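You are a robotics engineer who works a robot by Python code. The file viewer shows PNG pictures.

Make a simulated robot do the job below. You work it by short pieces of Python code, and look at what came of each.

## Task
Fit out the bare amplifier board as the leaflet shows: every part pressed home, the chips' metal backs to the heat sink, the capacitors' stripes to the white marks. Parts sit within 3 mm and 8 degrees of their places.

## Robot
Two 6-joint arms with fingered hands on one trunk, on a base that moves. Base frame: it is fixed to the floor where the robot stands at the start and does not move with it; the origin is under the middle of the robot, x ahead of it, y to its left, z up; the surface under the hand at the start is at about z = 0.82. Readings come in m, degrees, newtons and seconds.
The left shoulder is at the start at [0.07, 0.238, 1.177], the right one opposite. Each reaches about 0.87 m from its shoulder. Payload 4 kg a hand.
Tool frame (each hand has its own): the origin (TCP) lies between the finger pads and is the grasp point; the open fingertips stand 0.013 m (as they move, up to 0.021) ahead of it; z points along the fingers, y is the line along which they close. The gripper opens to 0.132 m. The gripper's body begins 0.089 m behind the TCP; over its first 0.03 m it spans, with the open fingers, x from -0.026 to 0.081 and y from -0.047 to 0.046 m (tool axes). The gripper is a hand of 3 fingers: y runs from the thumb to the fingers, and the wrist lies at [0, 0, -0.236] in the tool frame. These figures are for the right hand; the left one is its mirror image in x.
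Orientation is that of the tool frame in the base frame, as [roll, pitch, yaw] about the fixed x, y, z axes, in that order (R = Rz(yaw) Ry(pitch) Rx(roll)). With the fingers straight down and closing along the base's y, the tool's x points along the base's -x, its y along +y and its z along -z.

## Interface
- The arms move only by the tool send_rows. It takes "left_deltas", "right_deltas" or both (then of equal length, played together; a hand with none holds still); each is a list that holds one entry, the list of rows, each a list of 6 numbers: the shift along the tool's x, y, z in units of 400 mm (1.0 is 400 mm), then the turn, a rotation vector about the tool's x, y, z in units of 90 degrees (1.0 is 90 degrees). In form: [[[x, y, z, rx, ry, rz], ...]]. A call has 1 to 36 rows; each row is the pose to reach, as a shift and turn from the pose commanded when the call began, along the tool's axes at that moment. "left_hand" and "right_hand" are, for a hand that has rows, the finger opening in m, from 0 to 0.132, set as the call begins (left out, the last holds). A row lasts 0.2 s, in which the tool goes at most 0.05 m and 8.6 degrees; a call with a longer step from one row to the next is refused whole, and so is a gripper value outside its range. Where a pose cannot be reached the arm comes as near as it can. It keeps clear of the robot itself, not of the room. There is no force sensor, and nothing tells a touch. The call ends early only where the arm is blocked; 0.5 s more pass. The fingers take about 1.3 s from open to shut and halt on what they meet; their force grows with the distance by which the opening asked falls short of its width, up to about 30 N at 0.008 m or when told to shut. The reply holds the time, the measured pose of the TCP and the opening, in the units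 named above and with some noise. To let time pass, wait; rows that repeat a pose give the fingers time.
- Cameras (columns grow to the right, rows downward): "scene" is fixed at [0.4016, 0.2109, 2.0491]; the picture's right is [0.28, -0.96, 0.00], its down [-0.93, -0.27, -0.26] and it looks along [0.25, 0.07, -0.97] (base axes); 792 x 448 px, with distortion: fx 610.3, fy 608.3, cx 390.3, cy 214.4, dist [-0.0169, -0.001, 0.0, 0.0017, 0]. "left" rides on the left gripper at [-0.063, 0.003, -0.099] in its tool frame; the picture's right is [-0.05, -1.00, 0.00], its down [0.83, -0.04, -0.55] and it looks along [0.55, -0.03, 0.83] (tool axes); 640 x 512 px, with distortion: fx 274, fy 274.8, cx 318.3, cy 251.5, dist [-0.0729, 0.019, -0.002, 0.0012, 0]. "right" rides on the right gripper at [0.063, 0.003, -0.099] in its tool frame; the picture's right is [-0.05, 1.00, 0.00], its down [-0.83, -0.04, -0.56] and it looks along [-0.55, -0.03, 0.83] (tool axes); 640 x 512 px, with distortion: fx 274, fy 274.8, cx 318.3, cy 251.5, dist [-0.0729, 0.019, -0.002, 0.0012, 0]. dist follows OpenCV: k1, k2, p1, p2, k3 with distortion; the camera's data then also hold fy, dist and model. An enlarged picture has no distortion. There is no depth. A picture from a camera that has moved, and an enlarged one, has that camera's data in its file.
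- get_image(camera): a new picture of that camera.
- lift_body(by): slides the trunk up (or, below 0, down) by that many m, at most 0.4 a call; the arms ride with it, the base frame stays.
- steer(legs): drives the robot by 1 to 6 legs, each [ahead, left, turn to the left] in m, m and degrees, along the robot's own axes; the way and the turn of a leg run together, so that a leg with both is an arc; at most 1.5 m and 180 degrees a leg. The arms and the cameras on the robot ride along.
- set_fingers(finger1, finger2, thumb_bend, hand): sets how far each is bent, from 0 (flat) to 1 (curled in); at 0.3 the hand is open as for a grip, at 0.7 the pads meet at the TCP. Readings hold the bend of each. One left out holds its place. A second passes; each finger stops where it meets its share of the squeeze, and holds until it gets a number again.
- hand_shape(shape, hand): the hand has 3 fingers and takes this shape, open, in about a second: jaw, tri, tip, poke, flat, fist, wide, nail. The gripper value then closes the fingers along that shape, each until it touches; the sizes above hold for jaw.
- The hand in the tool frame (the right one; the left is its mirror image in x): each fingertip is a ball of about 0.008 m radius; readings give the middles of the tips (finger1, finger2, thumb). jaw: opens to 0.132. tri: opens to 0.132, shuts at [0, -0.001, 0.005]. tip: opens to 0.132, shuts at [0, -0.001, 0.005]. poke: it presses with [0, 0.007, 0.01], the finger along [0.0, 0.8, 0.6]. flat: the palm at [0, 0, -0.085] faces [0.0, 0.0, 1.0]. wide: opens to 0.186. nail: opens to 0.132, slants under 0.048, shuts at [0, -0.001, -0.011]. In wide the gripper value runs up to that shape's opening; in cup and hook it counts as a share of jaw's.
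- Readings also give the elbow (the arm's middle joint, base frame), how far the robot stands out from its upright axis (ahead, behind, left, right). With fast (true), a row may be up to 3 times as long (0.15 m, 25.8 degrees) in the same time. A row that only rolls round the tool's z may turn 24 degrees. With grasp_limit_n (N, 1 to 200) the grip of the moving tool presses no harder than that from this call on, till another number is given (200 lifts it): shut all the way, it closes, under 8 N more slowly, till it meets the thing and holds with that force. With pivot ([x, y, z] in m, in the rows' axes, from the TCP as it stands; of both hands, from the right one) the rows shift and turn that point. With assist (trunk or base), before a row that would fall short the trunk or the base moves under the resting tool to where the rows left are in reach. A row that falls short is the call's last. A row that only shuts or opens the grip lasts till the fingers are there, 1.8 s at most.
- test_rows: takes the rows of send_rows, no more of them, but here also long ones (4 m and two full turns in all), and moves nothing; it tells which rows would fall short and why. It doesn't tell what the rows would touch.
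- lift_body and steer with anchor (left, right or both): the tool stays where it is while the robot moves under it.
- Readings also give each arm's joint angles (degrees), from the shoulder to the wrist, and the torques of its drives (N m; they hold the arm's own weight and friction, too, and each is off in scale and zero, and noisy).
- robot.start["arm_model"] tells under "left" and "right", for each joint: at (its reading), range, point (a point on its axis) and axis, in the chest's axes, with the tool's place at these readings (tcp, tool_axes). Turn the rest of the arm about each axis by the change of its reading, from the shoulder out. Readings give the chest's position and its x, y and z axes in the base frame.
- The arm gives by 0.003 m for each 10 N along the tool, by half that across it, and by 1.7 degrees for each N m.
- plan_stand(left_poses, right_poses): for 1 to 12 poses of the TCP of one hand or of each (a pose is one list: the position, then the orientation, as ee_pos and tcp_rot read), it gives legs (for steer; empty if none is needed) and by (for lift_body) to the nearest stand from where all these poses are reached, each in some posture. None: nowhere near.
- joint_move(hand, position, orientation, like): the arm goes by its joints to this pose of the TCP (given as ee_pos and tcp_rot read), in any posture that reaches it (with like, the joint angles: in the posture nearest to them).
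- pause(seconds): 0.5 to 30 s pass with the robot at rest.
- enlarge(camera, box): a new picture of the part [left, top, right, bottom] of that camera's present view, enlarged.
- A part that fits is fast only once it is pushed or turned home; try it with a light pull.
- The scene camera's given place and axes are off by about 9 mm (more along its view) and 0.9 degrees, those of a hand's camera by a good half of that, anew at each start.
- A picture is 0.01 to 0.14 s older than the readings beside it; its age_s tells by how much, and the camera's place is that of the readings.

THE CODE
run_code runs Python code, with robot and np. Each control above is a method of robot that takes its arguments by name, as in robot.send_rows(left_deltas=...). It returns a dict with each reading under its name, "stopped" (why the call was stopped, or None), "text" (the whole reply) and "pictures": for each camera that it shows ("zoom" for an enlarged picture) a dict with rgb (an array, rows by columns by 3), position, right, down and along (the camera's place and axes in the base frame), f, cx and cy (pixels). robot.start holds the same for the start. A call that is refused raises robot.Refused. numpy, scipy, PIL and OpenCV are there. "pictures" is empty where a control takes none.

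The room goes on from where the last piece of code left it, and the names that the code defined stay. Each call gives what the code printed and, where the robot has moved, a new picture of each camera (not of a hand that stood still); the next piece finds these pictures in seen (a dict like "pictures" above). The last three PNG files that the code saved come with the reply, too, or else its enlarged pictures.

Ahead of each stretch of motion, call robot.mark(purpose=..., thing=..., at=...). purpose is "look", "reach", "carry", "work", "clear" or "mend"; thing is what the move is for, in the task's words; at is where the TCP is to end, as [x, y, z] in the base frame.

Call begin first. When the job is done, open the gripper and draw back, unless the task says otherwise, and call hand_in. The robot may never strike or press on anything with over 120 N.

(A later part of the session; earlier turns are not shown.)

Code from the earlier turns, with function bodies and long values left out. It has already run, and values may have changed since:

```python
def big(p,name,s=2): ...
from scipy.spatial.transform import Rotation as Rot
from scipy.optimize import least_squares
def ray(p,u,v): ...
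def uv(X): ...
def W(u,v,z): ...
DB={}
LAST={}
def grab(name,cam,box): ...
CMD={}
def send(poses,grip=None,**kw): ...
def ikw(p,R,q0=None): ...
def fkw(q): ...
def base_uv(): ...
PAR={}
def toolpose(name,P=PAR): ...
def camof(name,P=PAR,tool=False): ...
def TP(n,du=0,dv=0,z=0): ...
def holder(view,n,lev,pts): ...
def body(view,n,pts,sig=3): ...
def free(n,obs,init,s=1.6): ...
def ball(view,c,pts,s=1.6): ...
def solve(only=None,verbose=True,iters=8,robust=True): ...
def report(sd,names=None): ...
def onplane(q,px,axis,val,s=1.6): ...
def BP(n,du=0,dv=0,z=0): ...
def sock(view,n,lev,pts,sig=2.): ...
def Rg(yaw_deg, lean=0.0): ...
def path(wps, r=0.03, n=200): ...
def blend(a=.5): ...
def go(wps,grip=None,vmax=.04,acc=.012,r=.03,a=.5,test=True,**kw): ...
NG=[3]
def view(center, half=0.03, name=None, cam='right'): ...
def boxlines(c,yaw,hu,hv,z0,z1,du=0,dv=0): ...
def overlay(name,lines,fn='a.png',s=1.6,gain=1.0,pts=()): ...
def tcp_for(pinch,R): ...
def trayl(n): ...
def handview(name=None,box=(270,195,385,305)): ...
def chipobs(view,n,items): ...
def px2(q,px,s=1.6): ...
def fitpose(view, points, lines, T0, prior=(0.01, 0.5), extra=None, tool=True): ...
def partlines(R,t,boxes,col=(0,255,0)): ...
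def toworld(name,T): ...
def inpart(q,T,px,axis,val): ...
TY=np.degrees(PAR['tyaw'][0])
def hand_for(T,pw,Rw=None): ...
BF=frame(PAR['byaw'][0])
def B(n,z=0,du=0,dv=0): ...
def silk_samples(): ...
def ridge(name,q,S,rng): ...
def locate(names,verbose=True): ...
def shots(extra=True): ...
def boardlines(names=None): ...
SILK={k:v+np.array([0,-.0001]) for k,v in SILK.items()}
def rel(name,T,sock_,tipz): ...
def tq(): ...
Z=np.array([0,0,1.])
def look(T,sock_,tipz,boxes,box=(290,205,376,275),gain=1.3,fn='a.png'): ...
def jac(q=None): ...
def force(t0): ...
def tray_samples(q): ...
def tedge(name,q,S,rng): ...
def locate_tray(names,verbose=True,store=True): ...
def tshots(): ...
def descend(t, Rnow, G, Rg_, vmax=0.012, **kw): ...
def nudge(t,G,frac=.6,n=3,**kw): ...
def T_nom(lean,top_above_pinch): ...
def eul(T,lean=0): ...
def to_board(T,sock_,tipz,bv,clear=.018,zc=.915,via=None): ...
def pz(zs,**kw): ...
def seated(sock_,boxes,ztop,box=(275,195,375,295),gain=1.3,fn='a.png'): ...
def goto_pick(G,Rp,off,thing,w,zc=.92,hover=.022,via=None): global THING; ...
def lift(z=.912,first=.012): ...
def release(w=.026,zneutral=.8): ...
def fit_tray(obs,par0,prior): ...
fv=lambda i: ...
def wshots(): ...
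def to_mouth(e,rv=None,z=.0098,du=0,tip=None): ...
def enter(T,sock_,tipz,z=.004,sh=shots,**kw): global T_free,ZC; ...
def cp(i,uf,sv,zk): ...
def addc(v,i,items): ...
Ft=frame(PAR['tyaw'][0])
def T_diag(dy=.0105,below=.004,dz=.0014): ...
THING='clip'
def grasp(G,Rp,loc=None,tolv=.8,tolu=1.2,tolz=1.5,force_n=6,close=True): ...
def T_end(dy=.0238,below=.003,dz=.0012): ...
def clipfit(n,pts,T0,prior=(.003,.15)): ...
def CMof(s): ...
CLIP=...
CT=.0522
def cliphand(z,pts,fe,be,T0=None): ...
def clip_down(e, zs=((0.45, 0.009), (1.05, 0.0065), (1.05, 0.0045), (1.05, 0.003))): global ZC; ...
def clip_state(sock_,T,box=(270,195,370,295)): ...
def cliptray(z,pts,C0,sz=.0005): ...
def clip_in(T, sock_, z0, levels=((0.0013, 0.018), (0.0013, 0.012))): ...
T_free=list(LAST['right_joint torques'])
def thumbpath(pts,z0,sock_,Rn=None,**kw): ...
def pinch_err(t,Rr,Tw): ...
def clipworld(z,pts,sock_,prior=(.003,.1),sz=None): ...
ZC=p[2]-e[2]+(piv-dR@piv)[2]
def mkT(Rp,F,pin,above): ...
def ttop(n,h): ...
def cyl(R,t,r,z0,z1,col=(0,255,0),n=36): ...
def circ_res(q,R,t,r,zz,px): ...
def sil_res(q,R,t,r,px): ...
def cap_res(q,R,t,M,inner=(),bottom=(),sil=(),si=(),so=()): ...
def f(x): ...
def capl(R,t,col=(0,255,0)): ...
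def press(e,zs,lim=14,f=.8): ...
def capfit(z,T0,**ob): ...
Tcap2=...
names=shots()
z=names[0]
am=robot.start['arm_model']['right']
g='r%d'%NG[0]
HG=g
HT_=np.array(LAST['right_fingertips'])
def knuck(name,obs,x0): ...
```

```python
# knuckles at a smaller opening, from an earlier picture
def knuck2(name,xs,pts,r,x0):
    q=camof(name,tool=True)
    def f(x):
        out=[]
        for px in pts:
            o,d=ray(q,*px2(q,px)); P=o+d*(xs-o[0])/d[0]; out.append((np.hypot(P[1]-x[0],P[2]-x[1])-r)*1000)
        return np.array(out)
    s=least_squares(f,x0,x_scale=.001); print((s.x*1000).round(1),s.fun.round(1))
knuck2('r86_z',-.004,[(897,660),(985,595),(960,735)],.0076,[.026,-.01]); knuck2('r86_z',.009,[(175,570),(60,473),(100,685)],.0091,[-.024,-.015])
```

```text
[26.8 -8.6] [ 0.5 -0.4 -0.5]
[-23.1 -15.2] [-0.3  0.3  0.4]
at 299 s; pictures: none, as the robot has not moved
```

```python
def hand_prims(y1,y2,yt):
    P=[]
    for nm,x,y in (('f1',.012,y1),('f2',-.012,y2)):
        zt=np.interp(y,[0,.008,.016,.074],[.002,.005,.0056,.005])
        tip=np.array([x,y,zt]); dip=tip+[0,np.interp(y,[.0106,.016,.03,.074],[.0162,.0154,.013,.005]),-np.interp(y,[.0106,.016,.03,.074],[.0139,.0156,.017,.021])]; pip=np.array([x,.0438+(y-.016)*.5,-.042]); mcp=np.array([x,.035,-.09])
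        P+=[(nm+' tip','c',tip,dip,.008),(nm+' dip','k',dip,.008,.0087),(nm+' mid','c',dip,pip,.0083),(nm+' pip','k',pip,.009,.0087),(nm+' prox','c',pip,mcp,.0095),(nm+' nail','c',tip+[-.003,.002,.0085],tip+[.003,.002,.0085],.0015)]
    tip=np.array([0,yt,.0043]); dip=tip+[0,-.0106,-.0197]; pip=np.array([0,-.047+(yt+.0163)*.5,-.043]); mcp=np.array([0,-.035,-.09])
    P+=[('th tip','c',tip,dip,.0085),('th dip','k',dip,.0091,.0097),('th mid','c',dip,pip,.0092),('th pip','k',pip,.0099,.0104),('th prox','c',pip,mcp,.0105),('th nail','c',tip+[-.003,-.002,.0085],tip+[.003,-.002,.0085],.0015)]
    return P
def boxpts(c,b,step=.001):
    x0,x1,y0,y1,z0,z1=b; g=lambda a,b_:np.linspace(a,b_,max(2,int((b_-a)/step)+1)); X,Y,Zz=np.meshgrid(g(x0,x1),g(y0,y1),g(z0,z1),indexing='ij')
    m=np.zeros(X.shape,bool); m[[0,-1]]=m[:,[0,-1]]=m[:,:,[0,-1]]=True
    return np.stack([X[m],Y[m],Zz[m]],1)@BF.T+c
def cylpts(c,r,h):
    a=np.linspace(0,2*np.pi,80); return np.array([[rr*np.cos(t),rr*np.sin(t),zz] for t in a for rr,zz in [(r,q) for q in np.arange(0,h,.001)]+[(q,h) for q in np.arange(0,r+1e-6,.001)]])+c
BODY={'RL':(.0073,.0097,.0244),'BR':(.0033,.0106,.0255),'TN':(.0032,.0147,.0318),'FM1':(.004,.009,.0228),'FM2':(.004,.009,.0228),'F3':(.0033,.0095,.0226),'F1':(.0033,.0095,.0226),'O1':(.0063,.009,.0238),'O2':(.0063,.009,.0238)}
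OBS={'sink':boxpts(B('HS'),(-.014,.014,-.07,.07,.008,.0376)),'CP1':cylpts(B('CP1'),.0124,.048),'CP2':cylpts(B('CP2'),.0124,.048)}
for k in '123':
    OBS['C'+k]=np.vstack([boxpts(B('C'+k,CT),b) for b in CLIP]); OBS['IC'+k]=boxpts(B('IC'+k),(-.0023,.0023,-.01,.01,.008,.023))
ALLP={k:boxpts(B(k),(-a,a,-b,b,.008,h)) for k,(a,b,h) in BODY.items()}
def clear(ph,Rh,ys,obs,top=3):
    out=[]
    for nm,pts in obs.items():
        X=(pts-ph)@Rh
        X=X[np.linalg.norm(X-[0,0,-.03],axis=1)<.11]
        if not len(X): continue
        best=(1,'')
        for pr in hand_prims(*ys):
            if pr[1]=='c':
                a,b,r=pr[2:]; t=np.clip((X-a)@(b-a)/((b-a)@(b-a)),0,1); d=np.linalg.norm(X-a-t[:,None]*(b-a),axis=1).min()-r
            else:
                c,r,h=pr[2:]; dr=np.hypot(X[:,1]-c[1],X[:,2]-c[2])-r; dh=abs(X[:,0]-c[0])-h; d=np.where((dr>0)&(dh>0),np.hypot(dr,dh),np.maximum(dr,dh)).min()
            best=min(best,(d,pr[0]))
        out.append((round(best[0]*1000,1),nm,best[1]))
    return sorted(out)[:top]
BYd=np.degrees(PAR['byaw'][0]) if PAR['byaw'][0]<1 else PAR['byaw'][0]; print(BYd,TY)
def three(sock_,yaw,below,obs,op=.003):
    a,b,h=BODY[sock_]; yf=a+.0062; yt=-(a+.0068); lean=np.degrees(np.arctan2(np.interp(yf,[.008,.016],[.005,.0056])-.0043,yf-yt))+.5
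    Rp=Rg(BYd+yaw,lean); T=mkT(Rp,BF,[0,0,.0048],below); ph,Rh=hand_for(T,B(sock_,h),BF)
    print(sock_,yaw,'closed',clear(ph,Rh,(yf,yf,yt),obs),'open',clear(ph,Rh,(yf+op,yf+op,yt-op),obs)); return ph,Rh
for yw in (0,180):
    ph,Rh=three('RL',yw,.0055,OBS); ph2,Rh2=three('BR',yw,.0055,dict(OBS,RL=ALLP['RL'])); three('TN',yw,.0045,OBS); three('FM1',yw,.004,dict(OBS,RL=ALLP['RL'])); three('FM2',yw,.004,OBS)
b0=base_uv()[0][1]
for bv in (.2,.24,.28,.32):
    print(bv,[np.round(ikw(p_+W(0,b0-bv,0),R_,[0,55,0,68,58,-75,-160])[0],0) for p_,R_ in ((ph,Rh),(ph2,Rh2))])
```

```text
11.373298420313796 9.916178638822016
RL 0 closed [(np.float64(1.1), 'sink', 'f2 mid'), (np.float64(8.6), 'CP2', 'f1 tip'), (np.float64(10.1), 'CP1', 'f1 dip')] open [(np.float64(-1.0), 'sink', 'f2 dip'), (np.float64(8.9), 'CP1', 'f1 dip'), (np.float64(9.5), 'CP2', 'f1 tip')]
BR 0 closed [(np.float64(0.3), 'sink', 'f2 dip'), (np.float64(4.2), 'CP1', 'f1 tip'), (np.float64(11.8), 'RL', 'th mid')] open [(np.float64(0.3), 'sink', 'f2 dip'), (np.float64(5.1), 'CP1', 'f1 tip'), (np.float64(9.3), 'RL', 'th tip')]
TN 0 closed [(np.float64(3.1), 'C3', 'f1 dip'), (np.float64(11.2), 'sink', 'f1 mid'), (np.float64(15.4), 'IC3', 'f1 mid')] open [(np.float64(0.4), 'C3', 'f1 dip'), (np.float64(8.8), 'sink', 'f1 mid'), (np.float64(13.8), 'IC3', 'f1 tip')]
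FM1 0 closed [(np.float64(0.3), 'C1', 'f2 mid'), (np.float64(7.4), 'sink', 'f1 mid'), (np.float64(8.6), 'IC1', 'f1 mid')] open [(np.float64(-1.2), 'C1', 'f2 mid'), (np.float64(5.5), 'sink', 'f1 mid'), (np.float64(7.2), 'IC1', 'f1 mid')]
FM2 0 closed [(np.float64(-1.1), 'C2', 'f2 mid'), (np.float64(7.4), 'sink', 'f1 mid'), (np.float64(8.5), 'IC2', 'f2 mid')] open [(np.float64(-3.0), 'C2', 'f2 mid'), (np.float64(5.5), 'sink', 'f1 mid'), (np.float64(7.1), 'IC2', 'f2 mid')]
RL 180 closed [(np.float64(8.0), 'sink', 'th dip'), (np.float64(13.7), 'CP2', 'f2 tip'), (np.float64(18.8), 'CP1', 'th pip')] open [(np.float64(7.3), 'sink', 'th dip'), (np.float64(15.5), 'CP2', 'f2 tip'), (np.float64(18.8), 'CP1', 'th pip')]
BR 180 closed [(np.float64(1.7), 'sink', 'f1 tip'), (np.float64(3.7), 'CP2', 'f2 dip'), (np.float64(7.1), 'CP1', 'f2 tip')] open [(np.float64(3.1), 'CP2', 'f2 dip'), (np.float64(3.1), 'sink', 'f1 tip'), (np.float64(5.9), 'RL', 'f1 mid')]
TN 180 closed [(np.float64(1.7), 'C3', 'th mid'), (np.float64(13.2), 'sink', 'th mid'), (np.float64(18.3), 'IC3', 'th tip')] open [(np.float64(-0.1), 'C3', 'th mid'), (np.float64(11.1), 'sink', 'th mid'), (np.float64(15.6), 'IC3', 'th tip')]
FM1 180 closed [(np.float64(-4.5), 'C1', 'th mid'), (np.float64(7.0), 'sink', 'th mid'), (np.float64(12.9), 'IC1', 'th mid')] open [(np.float64(-6.1), 'C1', 'th mid'), (np.float64(5.0), 'sink', 'th mid'), (np.float64(10.5), 'IC1', 'th tip')]
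FM2 180 closed [(np.float64(-4.5), 'C2', 'th mid'), (np.float64(7.0), 'sink', 'th mid'), (np.float64(12.9), 'IC2', 'th mid')] open [(np.float64(-6.1), 'C2', 'th mid'), (np.float64(5.0), 'sink', 'th mid'), (np.float64(10.5), 'IC2', 'th tip')]
0.2 [array([   5.,   46.,    0.,   68.,   47.,  -82., -160.]), array([  19.,   42.,    0.,   52.,   40.,  -83., -168.])]
0.24 [array([   2.,   50.,    0.,   66.,   53.,  -79., -163.]), array([  17.,   45.,    0.,   50.,   44.,  -80., -172.])]
0.28 [array([  -1.,   54.,    0.,   62.,   58.,  -76., -167.]), array([  12.,   49.,    0.,   51.,   49.,  -78., -172.])]
0.32 [array([  -3.,   56.,    0.,   58.,   62.,  -73., -172.]), array([   8.,   53.,    0.,   51.,   53.,  -74., -172.])]
at 299 s; pictures: none, as the robot has not moved
```

```python
def box_grip(kind_,yaw,below,F=None):
    a,b,h=PAR['b_'+kind_]; yf=a+.0062; yt=-(a+.0068); lean=np.degrees(np.arctan2(np.interp(yf,[.008,.016],[.005,.0056])-.0043,yf-yt))+.3
    return mkT(Rg(TY+yaw,lean),Ft,[0,-.0003,.0048],below)
def bx(kind_,zb=.0082):
    a,b,h=PAR['b_'+kind_]; return [(-a,a,-b,b,zb-h,0)]
def tview(T,boxes,name=None,Tw=None,box=(275,195,375,295),fn='a.png',gain=1.5):
    z='r%d_z'%NG[0]; grab(z,'right',list(box)); L=partlines(*toworld(z,T),boxes)
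    if Tw is not None: L+=partlines(*Tw,boxes,(255,0,255))
    overlay(z,L,fn,gain=gain); return z
release(w=.030,zneutral=1.2)
Trl=box_grip('relay',180,.0055); Crl=ttop('relay',PAR['b_relay'][2]); G,Rp=hand_for(Trl,Crl,Ft); print(uv(G))
goto_pick(G,Rp,.05,'relay',.025,zc=.925,hover=.022)
t,Rr=locate_tray(tshots()); z=tview(Trl,bx('relay'),Tw=(Ft,Crl),box=(265,175,385,295))
```

```text
t 300.0 tcp uvz [0.8596 0.0148 0.8821] rot [177.6, 0.1, -168.8] w 0.0282 | base uv [0.2003 0.2833] phi 35.8 chest z 1.3941 | q [-3.8, 56.0, 0.0, 70.3, 61.0, -74.5, -71.4]
   err uvz mm [-0.4  0.9  0.4] rot [-0.2  -0.1  -0.17]
[0.6458 0.3945 0.848 ]
t 304.5 tcp uvz [0.6459 0.3341 0.9261] rot [177.5, -0.4, -80.2] w 0.029 | base uv [0.2003 0.2833] phi 35.8 chest z 1.3931 | q [-0.8, -2.0, 0.0, 112.5, -0.7, -113.9, -142.7]
   err uvz mm [0.  0.8 1.1] rot [-0.4  -0.1  -0.12]
t 306.1 tcp uvz [0.6432 0.3996 0.9241] rot [177.4, -0.2, -80.1] w 0.029 | base uv [0.1957 0.3456] phi 36.1 chest z 1.3932 | q [-0.9, -1.7, 0.0, 112.6, -0.1, -113.7, -142.5]
t 308.5 tcp uvz [0.6454 0.3938 0.8722] rot [177.3, 0.0, -80.0] w 0.0252 | base uv [0.1957 0.3451] phi 36.1 chest z 1.3932 | q [-2.8, -0.5, 0.0, 104.9, 1.1, -104.1, -142.2]
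   err uvz mm [-0.5 -0.7  2.2] rot [0.   0.09 0.08]
   tray: n 34 rms mm 0.12 d [-0.9  0.5  0.2] [ 0.02  0.04 -0.07] sd [0.12 0.17 0.29] tcp [644.4 394.3 872.4]
at 309 s; pictures: scene, right, left, a.png
```

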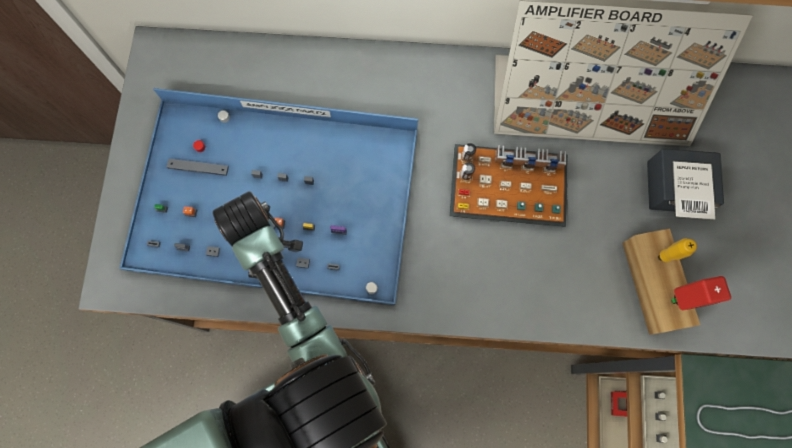

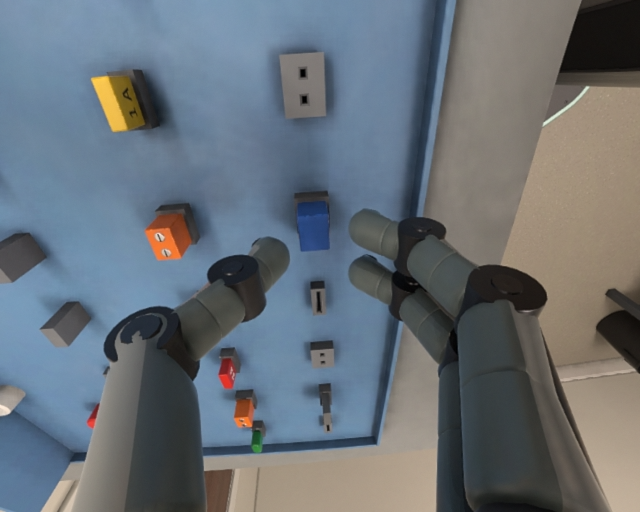

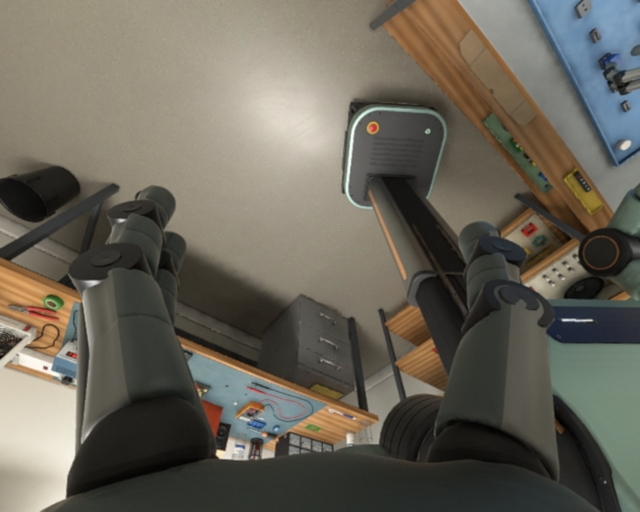

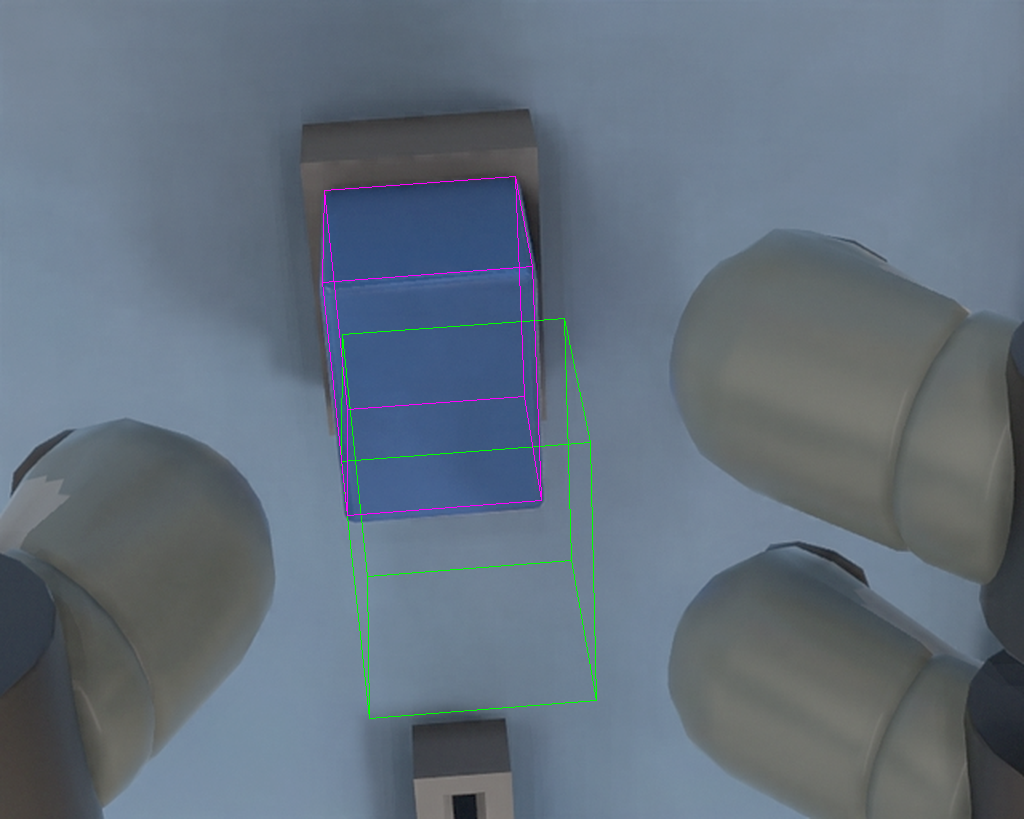

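```python
Crl=Crl+Ft@np.array([0,.0002,.0002]); G,Rp=hand_for(Trl,Crl,Ft)
grasp(G,Rp,close=False,tolv=.7,tolu=1.3); z=tview(Trl,bx('relay'),Tw=(Ft,Crl))
```

```text
tray: n 31 rms mm 0.09 d [-0.9  0.4  0.4] [ 0.01  0.03 -0.02] sd [0.12 0.16 0.3 ] tcp [644.5 394.2 872.6]
t 310.0 tcp uvz [0.6478 0.3935 0.849 ] rot [177.3, -0.1, -80.0] w 0.0252 | base uv [0.1957 0.3451] phi 36.1 chest z 1.3932 | q [-2.9, -0.3, 0.0, 100.7, 1.3, -99.9, -142.3]
   err uvz mm [ 0.5 -1.5  3.4] rot [-0.1   0.09  0.08]
   tray: n 27 rms mm 0.06 d [-1.4  1.2 -0.6] [ 0.04  0.04 -0.16] sd [0.11 0.16 0.29] tcp [646.4 394.7 848.4]
   off [ 0.6 -0.   0.2]
at 310 s; pictures: scene, right, a.png
```

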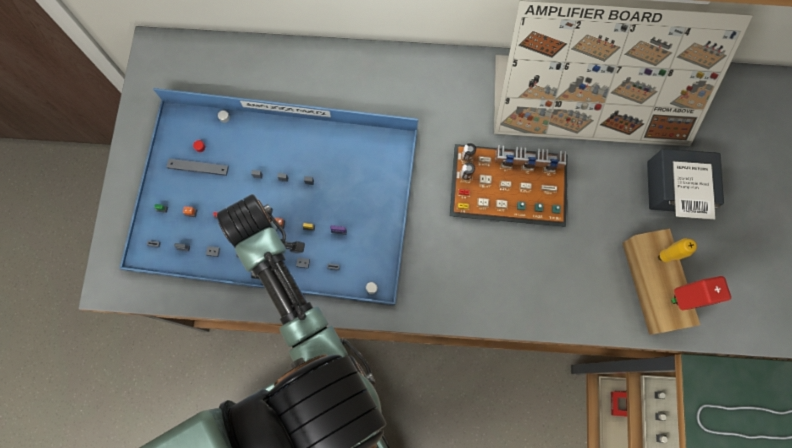

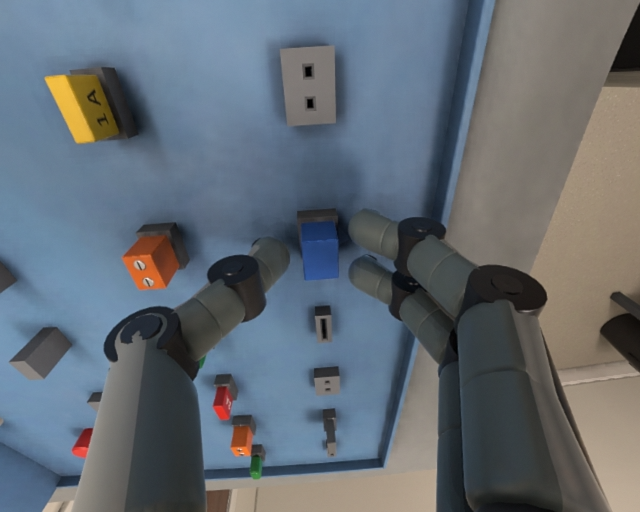

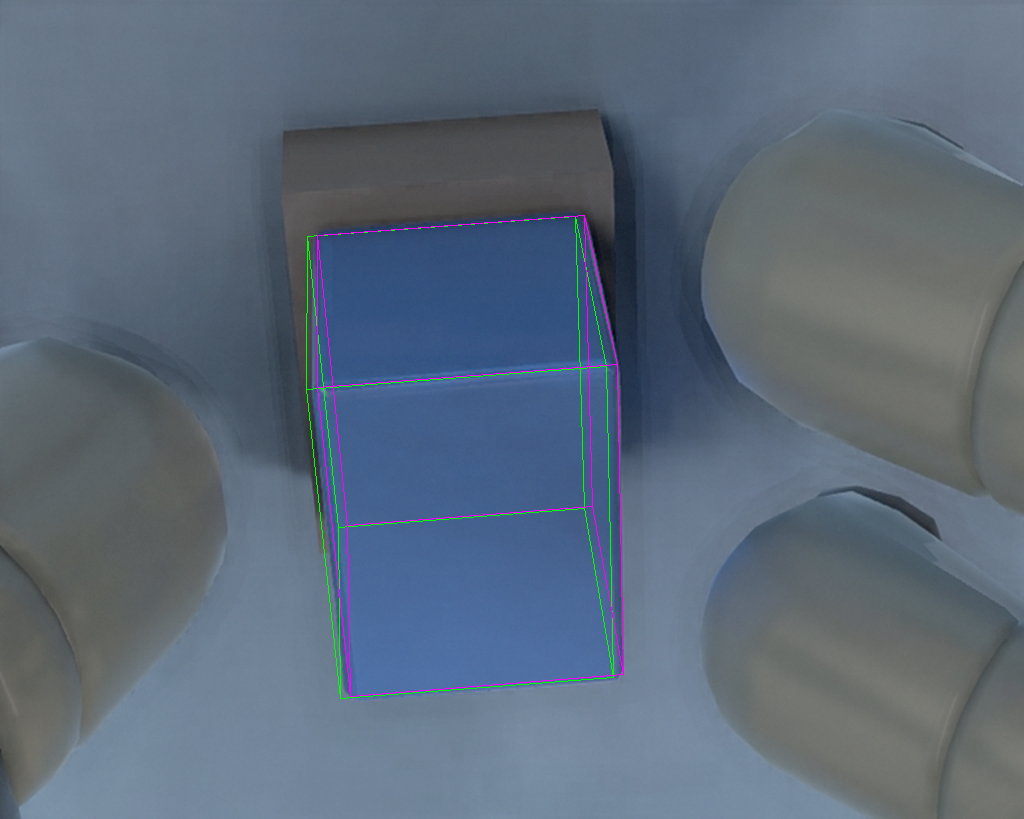

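```python
send([(CMD['p']+Ft@np.array([-.0003,0,0]),CMD['R'])],grip=0.0,grasp_limit_n=7); tq()
lift(.92)
TIPrl=-.0235
if LAST['right_gripper_width']>.008:
    to_board(Trl,'RL',TIPrl,.20,clear=.014,zc=.925)
    e,rv,z=look(Trl,'RL',TIPrl,bx('relay'),box=(275,195,375,295))
```

```text
t 311.2 tcp uvz [0.6464 0.3926 0.8475] rot [177.3, -0.1, -80.0] w 0.0112 | base uv [0.1957 0.3451] phi 36.1 chest z 1.3932 | q [-2.9, -0.4, 0.0, 100.5, 1.2, -99.6, -142.3]
   err uvz mm [-0.6 -2.5  1.9] rot [-0.1   0.09  0.08]
   torques [5.68, -0.51, -0.28, 5.44, -0.07, -0.09, 0.06] tips [[0.0118, 0.0151, 0.0041], [-0.0127, 0.0142, 0.0051], [0.0007, -0.0131, 0.0043]]
t 313.3 tcp uvz [0.6458 0.3932 0.9232] rot [177.5, -0.1, -80.1] w 0.0111 | base uv [0.1957 0.3451] phi 36.1 chest z 1.3932 | q [-1.0, -0.6, 0.0, 112.1, 1.0, -113.1, -142.1]
   err uvz mm [-1.2 -1.8  3.2] rot [-0.1  -0.11 -0.02]
   torques [6.25, -0.78, -0.33, 5.39, -0.06, -0.17, 0.05] tips [[0.0118, 0.0151, 0.0041], [-0.0127, 0.0142, 0.0051], [0.0007, -0.0131, 0.0043]]
t 315.3 tcp uvz [0.6475 0.2467 0.9221] rot [177.4, 0.1, -80.2] w 0.0114 | base uv [0.1961 0.2033] phi 36.1 chest z 1.3924 | q [-1.0, -0.3, 0.0, 112.1, 1.5, -113.0, -141.9]
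t 318.8 tcp uvz [ 0.8548 -0.0235  0.8805] rot [177.5, 0.1, -78.4] w 0.0114 | base uv [0.1962 0.2034] phi 36.1 chest z 1.3935 | q [3.7, 48.7, 0.0, 71.2, 50.3, -83.6, -158.5]
   err uvz mm [ 0.6 -0.2 -1. ] rot [ 0.1  -0.11  0.23]
   located: n 123 rms mm 0.1 d [0.2 0.2 0.5] [-0.49 -0.06 -0.16] sd [0.1  0.12 0.08] tcp [855.  -23.3 881. ]
   tip rel socket mm [ 0.9 -0.2 21.5] rot [-0.4 -0.2  0.1]
   view r144_z
at 319 s; pictures: scene, right, left, a.png
```

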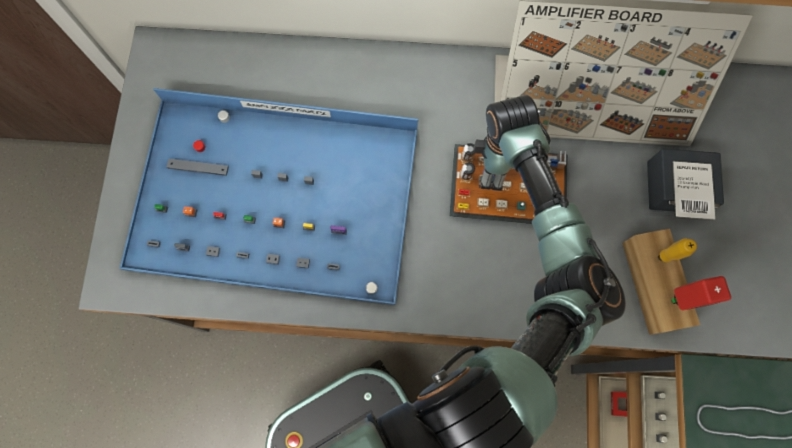

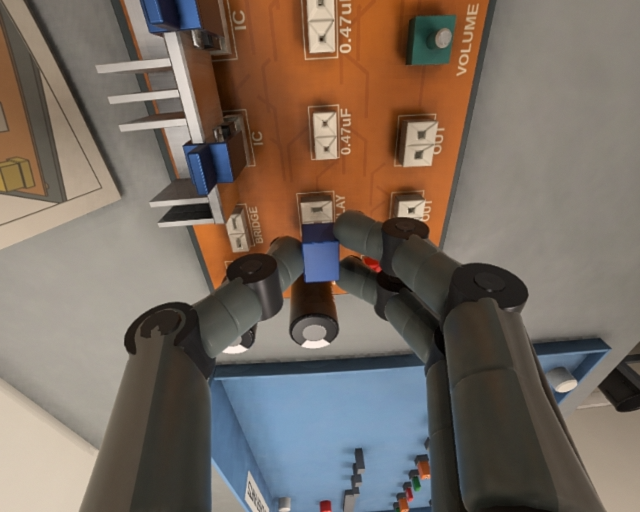

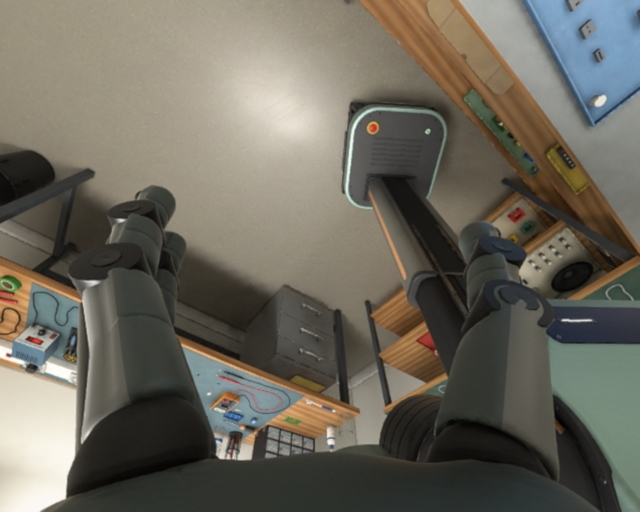

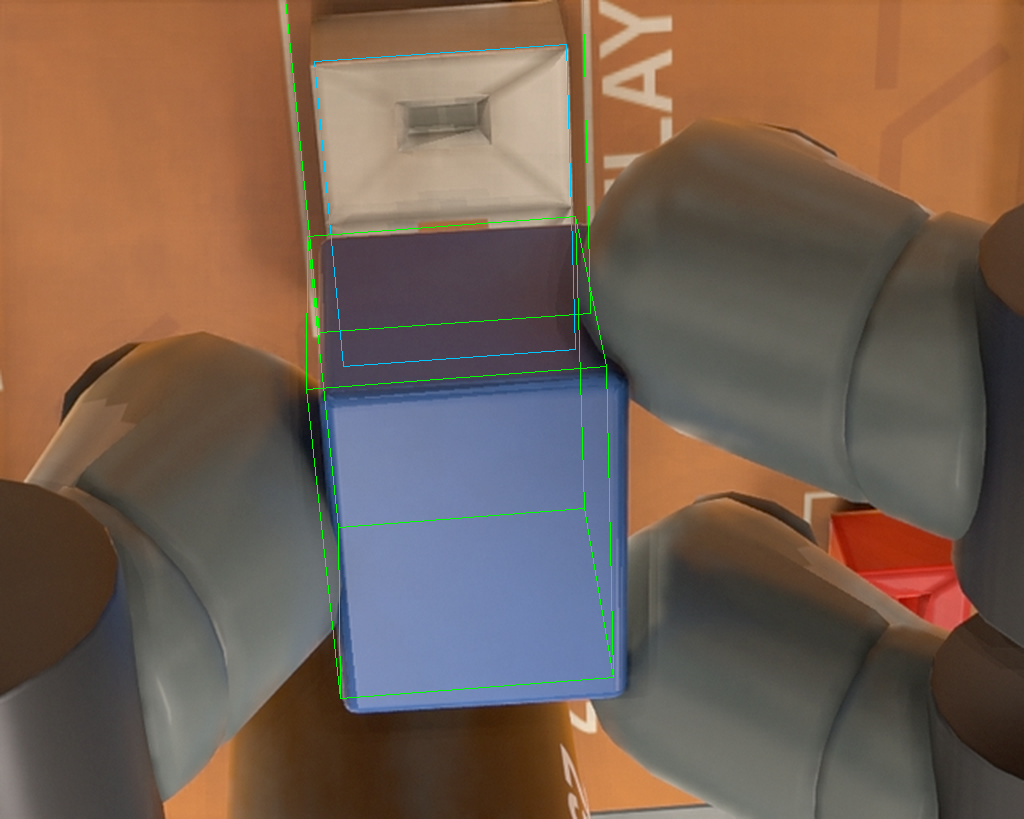

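```python
def boxfit(z,kind_,pts,T0,lines=(),prior=(.0015,.08),zb=.0082,tool=True):
    a,b,h=PAR['b_'+kind_]; C=lambda k:((a if k[1]=='+' else -a),(b if k[2]=='+' else -b),(0 if k[0]=='t' else zb-h))
    T=fitpose(z,[(C(k),px) for k,px in pts.items()],[(C(k1),C(k2),px) for k1,k2,pp in lines for px in pp],T0,prior=prior,tool=tool)
    if tool: print('turn (part axes)',np.degrees(Rot.from_matrix(T0[0].T@T[0]).as_rotvec()).round(1),'shift',(T0[0].T@(T[1]-T0[1])*1000).round(1),'tips',[(T[0].T@(np.array(x)-T[1])*1000).round(1) for x in LAST['right_fingertips']])
    return T
Trl2=boxfit(z,'relay',{'t+-':(324,397),'t--':(630,376),'t++':(344,714),'t-+':(628,695),'b+-':(319,239),'b--':(590,223)},Trl)
e,rv=rel(z,Trl2,'RL',TIPrl); overlay(z,partlines(*toworld(z,Trl2),bx('relay')),'a.png',gain=1.3)
```

```text
res [-0.5 -0.5  0.4  0.5  1.2 -0.4 -0.9 -0.3 -0.8  0.4  0.6  0.3  0.7  0.5 -1.7  0.2 -0.   0.3]
t mm [ 1.   0.7 -3.3] sd [0.2 0.1 0.3] rot sd [0.4 0.4 0.3]
turn (part axes) [ 0.1 -1.  -1.4] shift [-0.6 -1.   2.6] tips [array([-14.1, -11.3,  -6.9]), array([-14.3,  13.3,  -7.5]), array([13.3,  0.6, -8.4])]
   tip rel socket mm [ 0.7 -1.1 24.1] rot [-0.3 -1.1 -1.4]
at 319 s; pictures: a.png
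```

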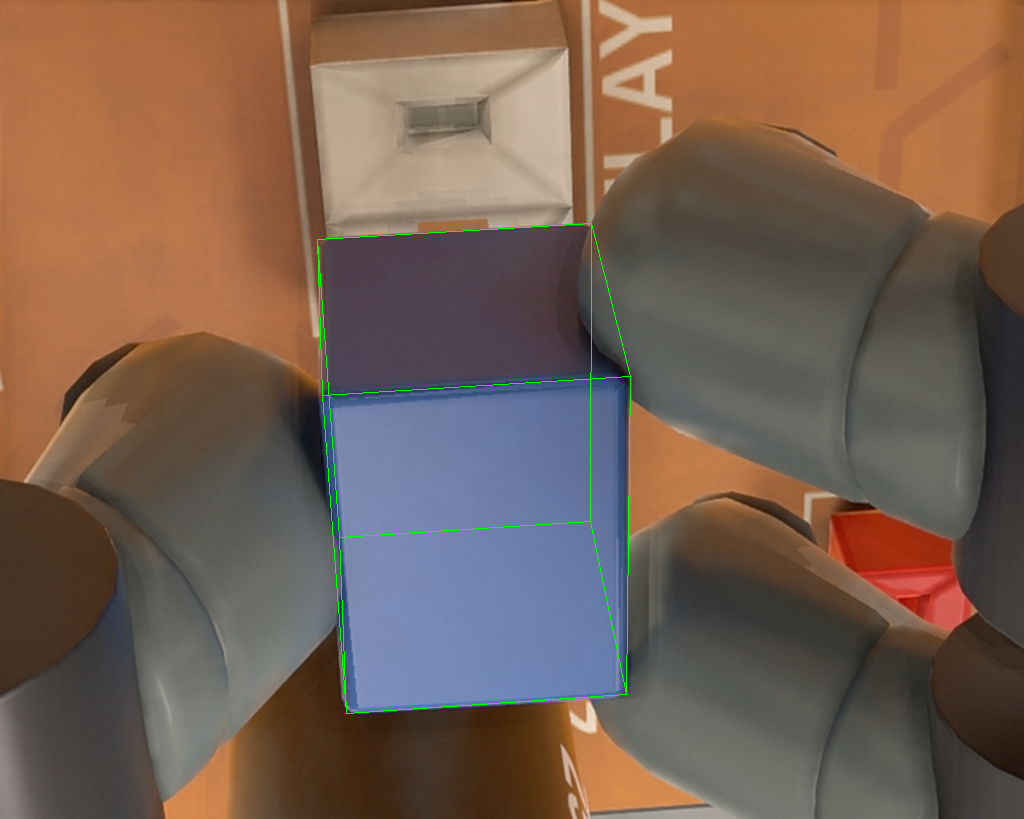

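```python
def onplane(z,px,sock_,h):
    q=camof(z); o,d=ray(q,*px2(q,px)); P=o+d*(B(sock_,h)[2]-o[2])/d[2]; return (BF.T@(P-B(sock_))*1000).round(1)
print('hole rim',[onplane(z,p,'RL',.008) for p in [(397,102),(489,96),(400,150),(491,143)]])
for dz in (0,.0015,.0026): print(dz,'blade',[onplane(z,p,'RL',.0215+dz) for p in [(419,221),(488,218)]],'body foot',[onplane(z,p,'RL',.0215+dz+.0076) for p in [(319,239),(590,223)]],'top',[onplane(z,p,'RL',.0215+dz+.0235) for p in [(324,397),(630,376),(344,714),(628,695)]])
zz='r143_z' if 'r143_z' in DB else [k for k in DB if k.endswith('_z')][-2]; print(zz); overlay(zz,[],'a.png',gain=1.5)
q=camof(zz)
for p in [(318,388),(619,366),(342,701),(622,681)]:
    o,d=ray(q,*px2(q,p)); P=o+d*(Crl[2]-o[2])/d[2]; print((Ft.T@(P-Crl)*1000).round(1))
```

```text
hole rim [array([ 2.9, -7.9,  8. ]), array([-2.9, -7.9,  8. ]), array([ 3. , -4.6,  8. ]), array([-2.8, -4.6,  8. ])]
0 blade [array([ 2.1, -6.3, 21.5]), array([-1.9, -6.2, 21.5])] body foot [array([ 7.6, -9.5, 29.1]), array([-7.2, -9.3, 29.1])] top [array([ 7.4, -9.1, 45. ]), array([-7.6, -9.1, 45. ]), array([ 8. , 10.7, 45. ]), array([-7.2, 10.9, 45. ])]
0.0015 blade [array([ 2.1, -7.1, 23. ]), array([-1.9, -7. , 23. ])] body foot [array([  7.5, -10.3,  30.6]), array([ -7.1, -10.1,  30.6])] top [array([  7.3, -10. ,  46.5]), array([ -7.4, -10. ,  46.5]), array([ 7.9,  9.5, 46.5]), array([-7.1,  9.6, 46.5])]
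0.0026 blade [array([ 2.1, -7.7, 24.1]), array([-1.8, -7.5, 24.1])] body foot [array([  7.5, -10.9,  31.7]), array([ -7. , -10.7,  31.7])] top [array([  7.2, -10.7,  47.6]), array([ -7.3, -10.6,  47.6]), array([ 7.9,  8.6, 47.6]), array([-7. ,  8.7, 47.6])]
r143_z
[ 7.3 -9.6  0. ]
[-7.4 -9.6  0. ]
[ 7.8 10.   0. ]
[-7.2 10.1  0. ]
at 319 s; pictures: a.png
```

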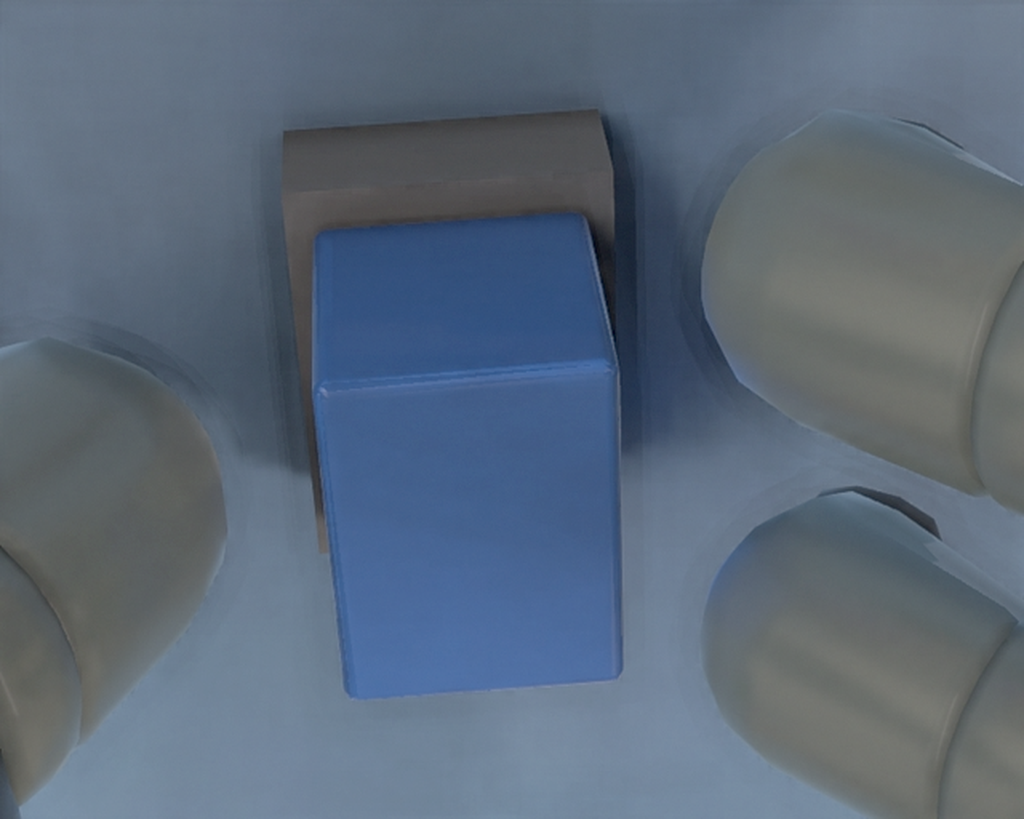

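```python
def boxfit(z,kind_,pts,T0,lines=(),prior=(.002,.08),zb=.0082,sx=.0003):
    a,b,h=PAR['b_'+kind_]; C=lambda k:((a if k[1]=='+' else -a),(b if k[2]=='+' else -b),(0 if k[0]=='t' else zb-h))
    T=fitpose(z,[(C(k),px) for k,px in pts.items()],[(C(k1),C(k2),px) for k1,k2,pp in lines for px in pp],T0,prior=prior,extra=(lambda R,t:[(t[0]-T0[1][0])/sx]) if sx else None)
    print('turn (part axes)',np.degrees(Rot.from_matrix(T0[0].T@T[0]).as_rotvec()).round(1),'shift',(T0[0].T@(T[1]-T0[1])*1000).round(1),'tips',[(T[0].T@(np.array(x)-T[1])*1000).round(1) for x in LAST['right_fingertips']])
    return T
PAR['b_relay']=np.array([.0074,.0098,.02428])
Trl2=boxfit(z,'relay',{'t+-':(324,397),'t--':(630,376),'t++':(344,714),'t-+':(628,695),'b+-':(319,239),'b--':(590,223)},Trl)
e,rv=rel(z,Trl2,'RL',TIPrl)
to_mouth(e,rv*[0,.5,.7],z=.0105,tip=TIPrl)
enter(Trl2,'RL',TIPrl,z=.0025)
e,rv,z=look(Trl2,'RL',TIPrl,bx('relay'),box=(275,195,375,295))
```

```text
res [-0.5 -0.4  0.4  0.6  1.2 -0.4 -0.9 -0.4 -0.7  0.4  0.6  0.4  0.1  0.4 -0.7  0.2 -0.   0.3  0.6]
t mm [ 0.2  0.7 -2.1] sd [0.2 0.1 0.3] rot sd [0.4 0.4 0.3]
turn (part axes) [ 0.1 -1.  -1.4] shift [-0.7 -0.2  1.5] tips [array([-14. , -12.1,  -5.7]), array([-14.3,  12.5,  -6.4]), array([13.4, -0.2, -7.3])]
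   tip rel socket mm [ 0.6 -0.3 22.9] rot [-0.3 -1.1 -1.4]
t 320.1 tcp uvz [ 0.8546 -0.0233  0.8682] rot [176.6, 0.0, -77.6] w 0.0113 | base uv [0.1962 0.2034] phi 36.1 chest z 1.3935 | q [5.6, 46.6, 0.0, 67.9, 48.3, -83.5, -161.2]
   err uvz mm [ 1.3 -0.3 -0.9] rot [-0.01  0.22  0.06]
   located: n 93 rms mm 0.1 d [-0.4  0.6 -0.4] [-0.49 -0.07 -0.12] sd [0.08 0.1  0.1 ] tcp [854.2 -22.7 867.8]
   tip rel socket mm [-0.5  0.3  9.8] rot [-0.4 -0.2 -0.5]
t 321.2 tcp uvz [ 0.8535 -0.0231  0.8646] rot [176.6, -0.1, -77.7] w 0.0119 | base uv [0.1962 0.2034] phi 36.1 chest z 1.3936 | q [5.9, 46.1, 0.0, 67.0, 47.7, -83.2, -161.7]
   err uvz mm [-0.2  0.2  2.8] rot [-0.11  0.22 -0.04]
   hand pushes with uvz N [ 0.2  1.3 -7.9]
   located: n 92 rms mm 0.1 d [0.  0.3 0.1] [-0.42 -0.13 -0.05] sd [0.07 0.08 0.08] tcp [853.5 -22.7 864.7]
   tip rel socket mm [-1.1  0.2  6.6] rot [-0.4 -0.3 -0.6]
   view r146_z
at 321 s; pictures: scene, right, a.png
```

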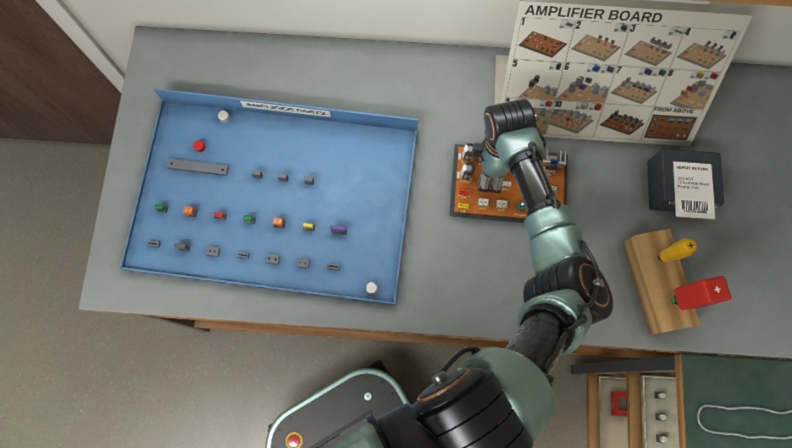

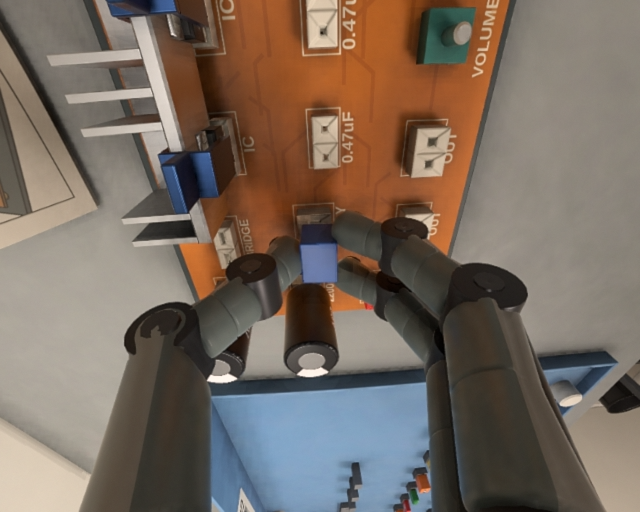

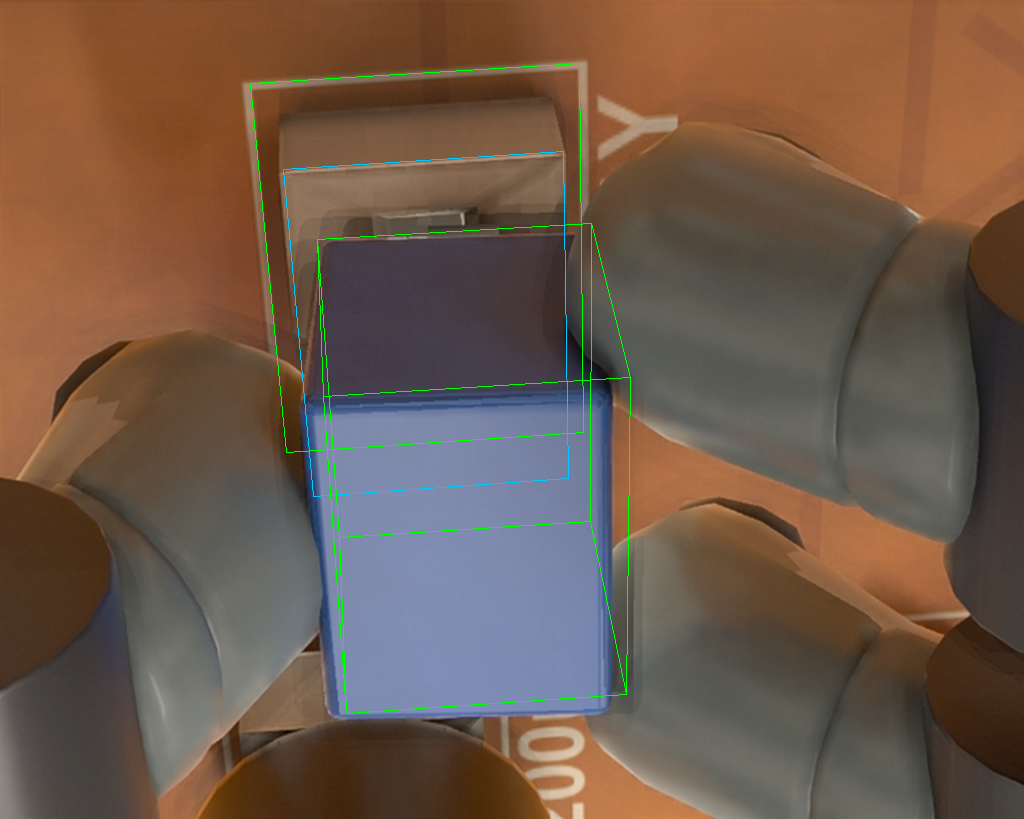

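```python
robot.mark(purpose='mend',thing=THING,at=list(CMD['p']+Z*.007))
p=CMD['p']*[1,1,0]; R=CMD['R']; d=BF@np.array([.0013,-.0002,0])
send([(p+Z*(ZC+.005),R),(p+Z*(ZC+.0075),R),(p+d*.5+Z*(ZC+.009),R),(p+d+Z*(ZC+.0095),R)]); force(T_free)
e,rv,z=look(Trl2,'RL',TIPrl,bx('relay'),box=(275,195,375,295))
```

```text
t 322.2 tcp uvz [ 0.8558 -0.0231  0.8686] rot [176.6, 0.0, -77.6] w 0.0115 | base uv [0.1962 0.2034] phi 36.1 chest z 1.3932 | q [5.9, 46.5, 0.0, 67.5, 48.1, -83.5, -161.5]
   err uvz mm [ 0.7  0.3 -0.2] rot [-0.01  0.22  0.06]
   hand pushes with uvz N [-0.5  0.   0.7]
   located: n 77 rms mm 0.1 d [-0.  -0.  -0.7] [-0.45 -0.06 -0.1 ] sd [0.09 0.1  0.1 ] tcp [855.7 -23.2 867.9]
   tip rel socket mm [ 1.  -0.2  9.9] rot [-0.4 -0.2 -0.5]
   view r147_z
at 322 s; pictures: scene, right, a.png
```

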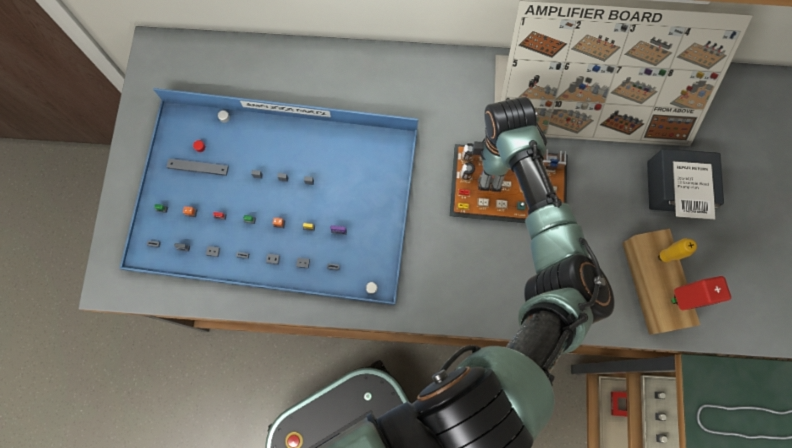

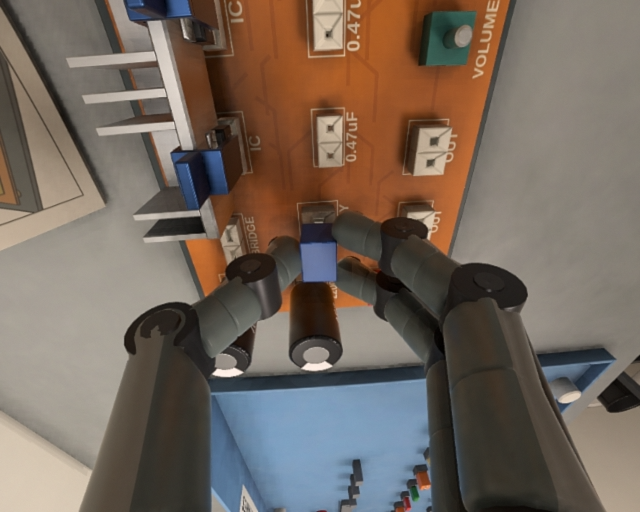

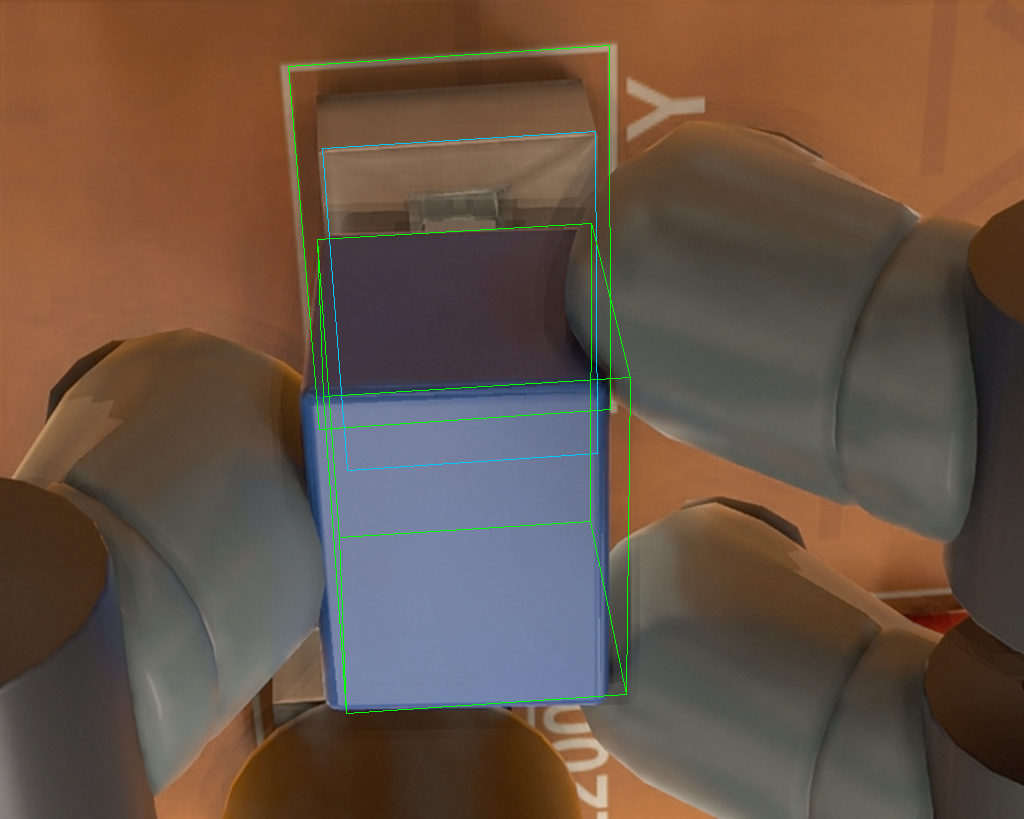

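```python
Trl3=boxfit(z,'relay',{'t+-':(303,396),'t--':(608,383),'t++':(329,711),'t-+':(608,703),'b+-':(320,239)},Trl2,lines=[('b+-','b--',[(560,227)])])
e,rv=rel(z,Trl3,'RL',TIPrl); print('blade',[onplane(z,p,'RL',e[2]) for p in [(425,219),(495,215)]])
def settle(T,sock_,tipz,z0,h,rf=(.8,.8,.8),du=0,dv=0,vmax=.004,hm=None):
    # bring the held part's tip to height h over the board, centred, turned upright by the share rf
    t,Rr=toolpose(z0); Rw,pw=toworld(z0,T); rv=Rot.from_matrix(BF.T@Rw).as_rotvec(); dR=Rot.from_rotvec(-BF@(rv*rf)).as_matrix()
    tip=pw+Rw@[0,0,tipz]; p=CMD['p'].copy(); R=CMD['R']; cur=(tip-B(sock_))[2]
    f=lambda hh:(p+(B(sock_,hh,du,dv)-dR@(tip-t))-t,dR@R)
    wps=[f(hm if hm is not None else cur*.5+h*.5),f(h)]
    robot.mark(purpose='carry',thing=THING,at=list(wps[-1][0])); go(wps,vmax=vmax,acc=.002,a=0,r=.001,test=False)
settle(Trl3,'RL',TIPrl,z,.0086,du=.0002,hm=.0098)
e,rv,z=look(Trl3,'RL',TIPrl,bx('relay'),box=(275,195,375,295))
```

```text
res [-1.  -0.7  0.7  0.7  0.2 -0.4  0.8 -0.5 -0.8 -0.5 -1.3 -0.  -0.5 -0.  -0.9 -0.  -0.1 -0.2]
t mm [ 0.1 -0.3 -2.2] sd [0.2 0.1 0.3] rot sd [0.4 0.4 0.3]
turn (part axes) [-0.   3.9  0.5] shift [1.  0.1 0. ] tips [array([-14. , -12.2,  -7.6]), array([-13.8,  11.9,  -7.2]), array([13.4, -0.1, -5.3])]
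   tip rel socket mm [ 0.4 -0.1  9.9] rot [-0.4  3.7 -0.1]
blade [array([ 2.2, -7.1,  9.9]), array([-1.8, -7.1,  9.9])]
t 323.2 tcp uvz [ 0.8543 -0.0237  0.8663] rot [179.7, 0.5, -77.5] w 0.0116 | base uv [0.1962 0.2034] phi 36.1 chest z 1.3932 | q [1.9, 47.9, 0.0, 71.3, 49.6, -79.5, -159.1]
   err uvz mm [ 0.6 -0.2 -1.2] rot [0.23 0.1  0.1 ]
   located: n 90 rms mm 0.12 d [ 0.3  0.9 -0.3] [-0.43 -0.14 -0.21] sd [0.08 0.09 0.1 ] tcp [854.6 -22.7 866. ]
   tip rel socket mm [0.4 0.5 8. ] rot [ 0.2  0.5 -0.1]
   view r148_z
at 323 s; pictures: scene, right, a.png
```

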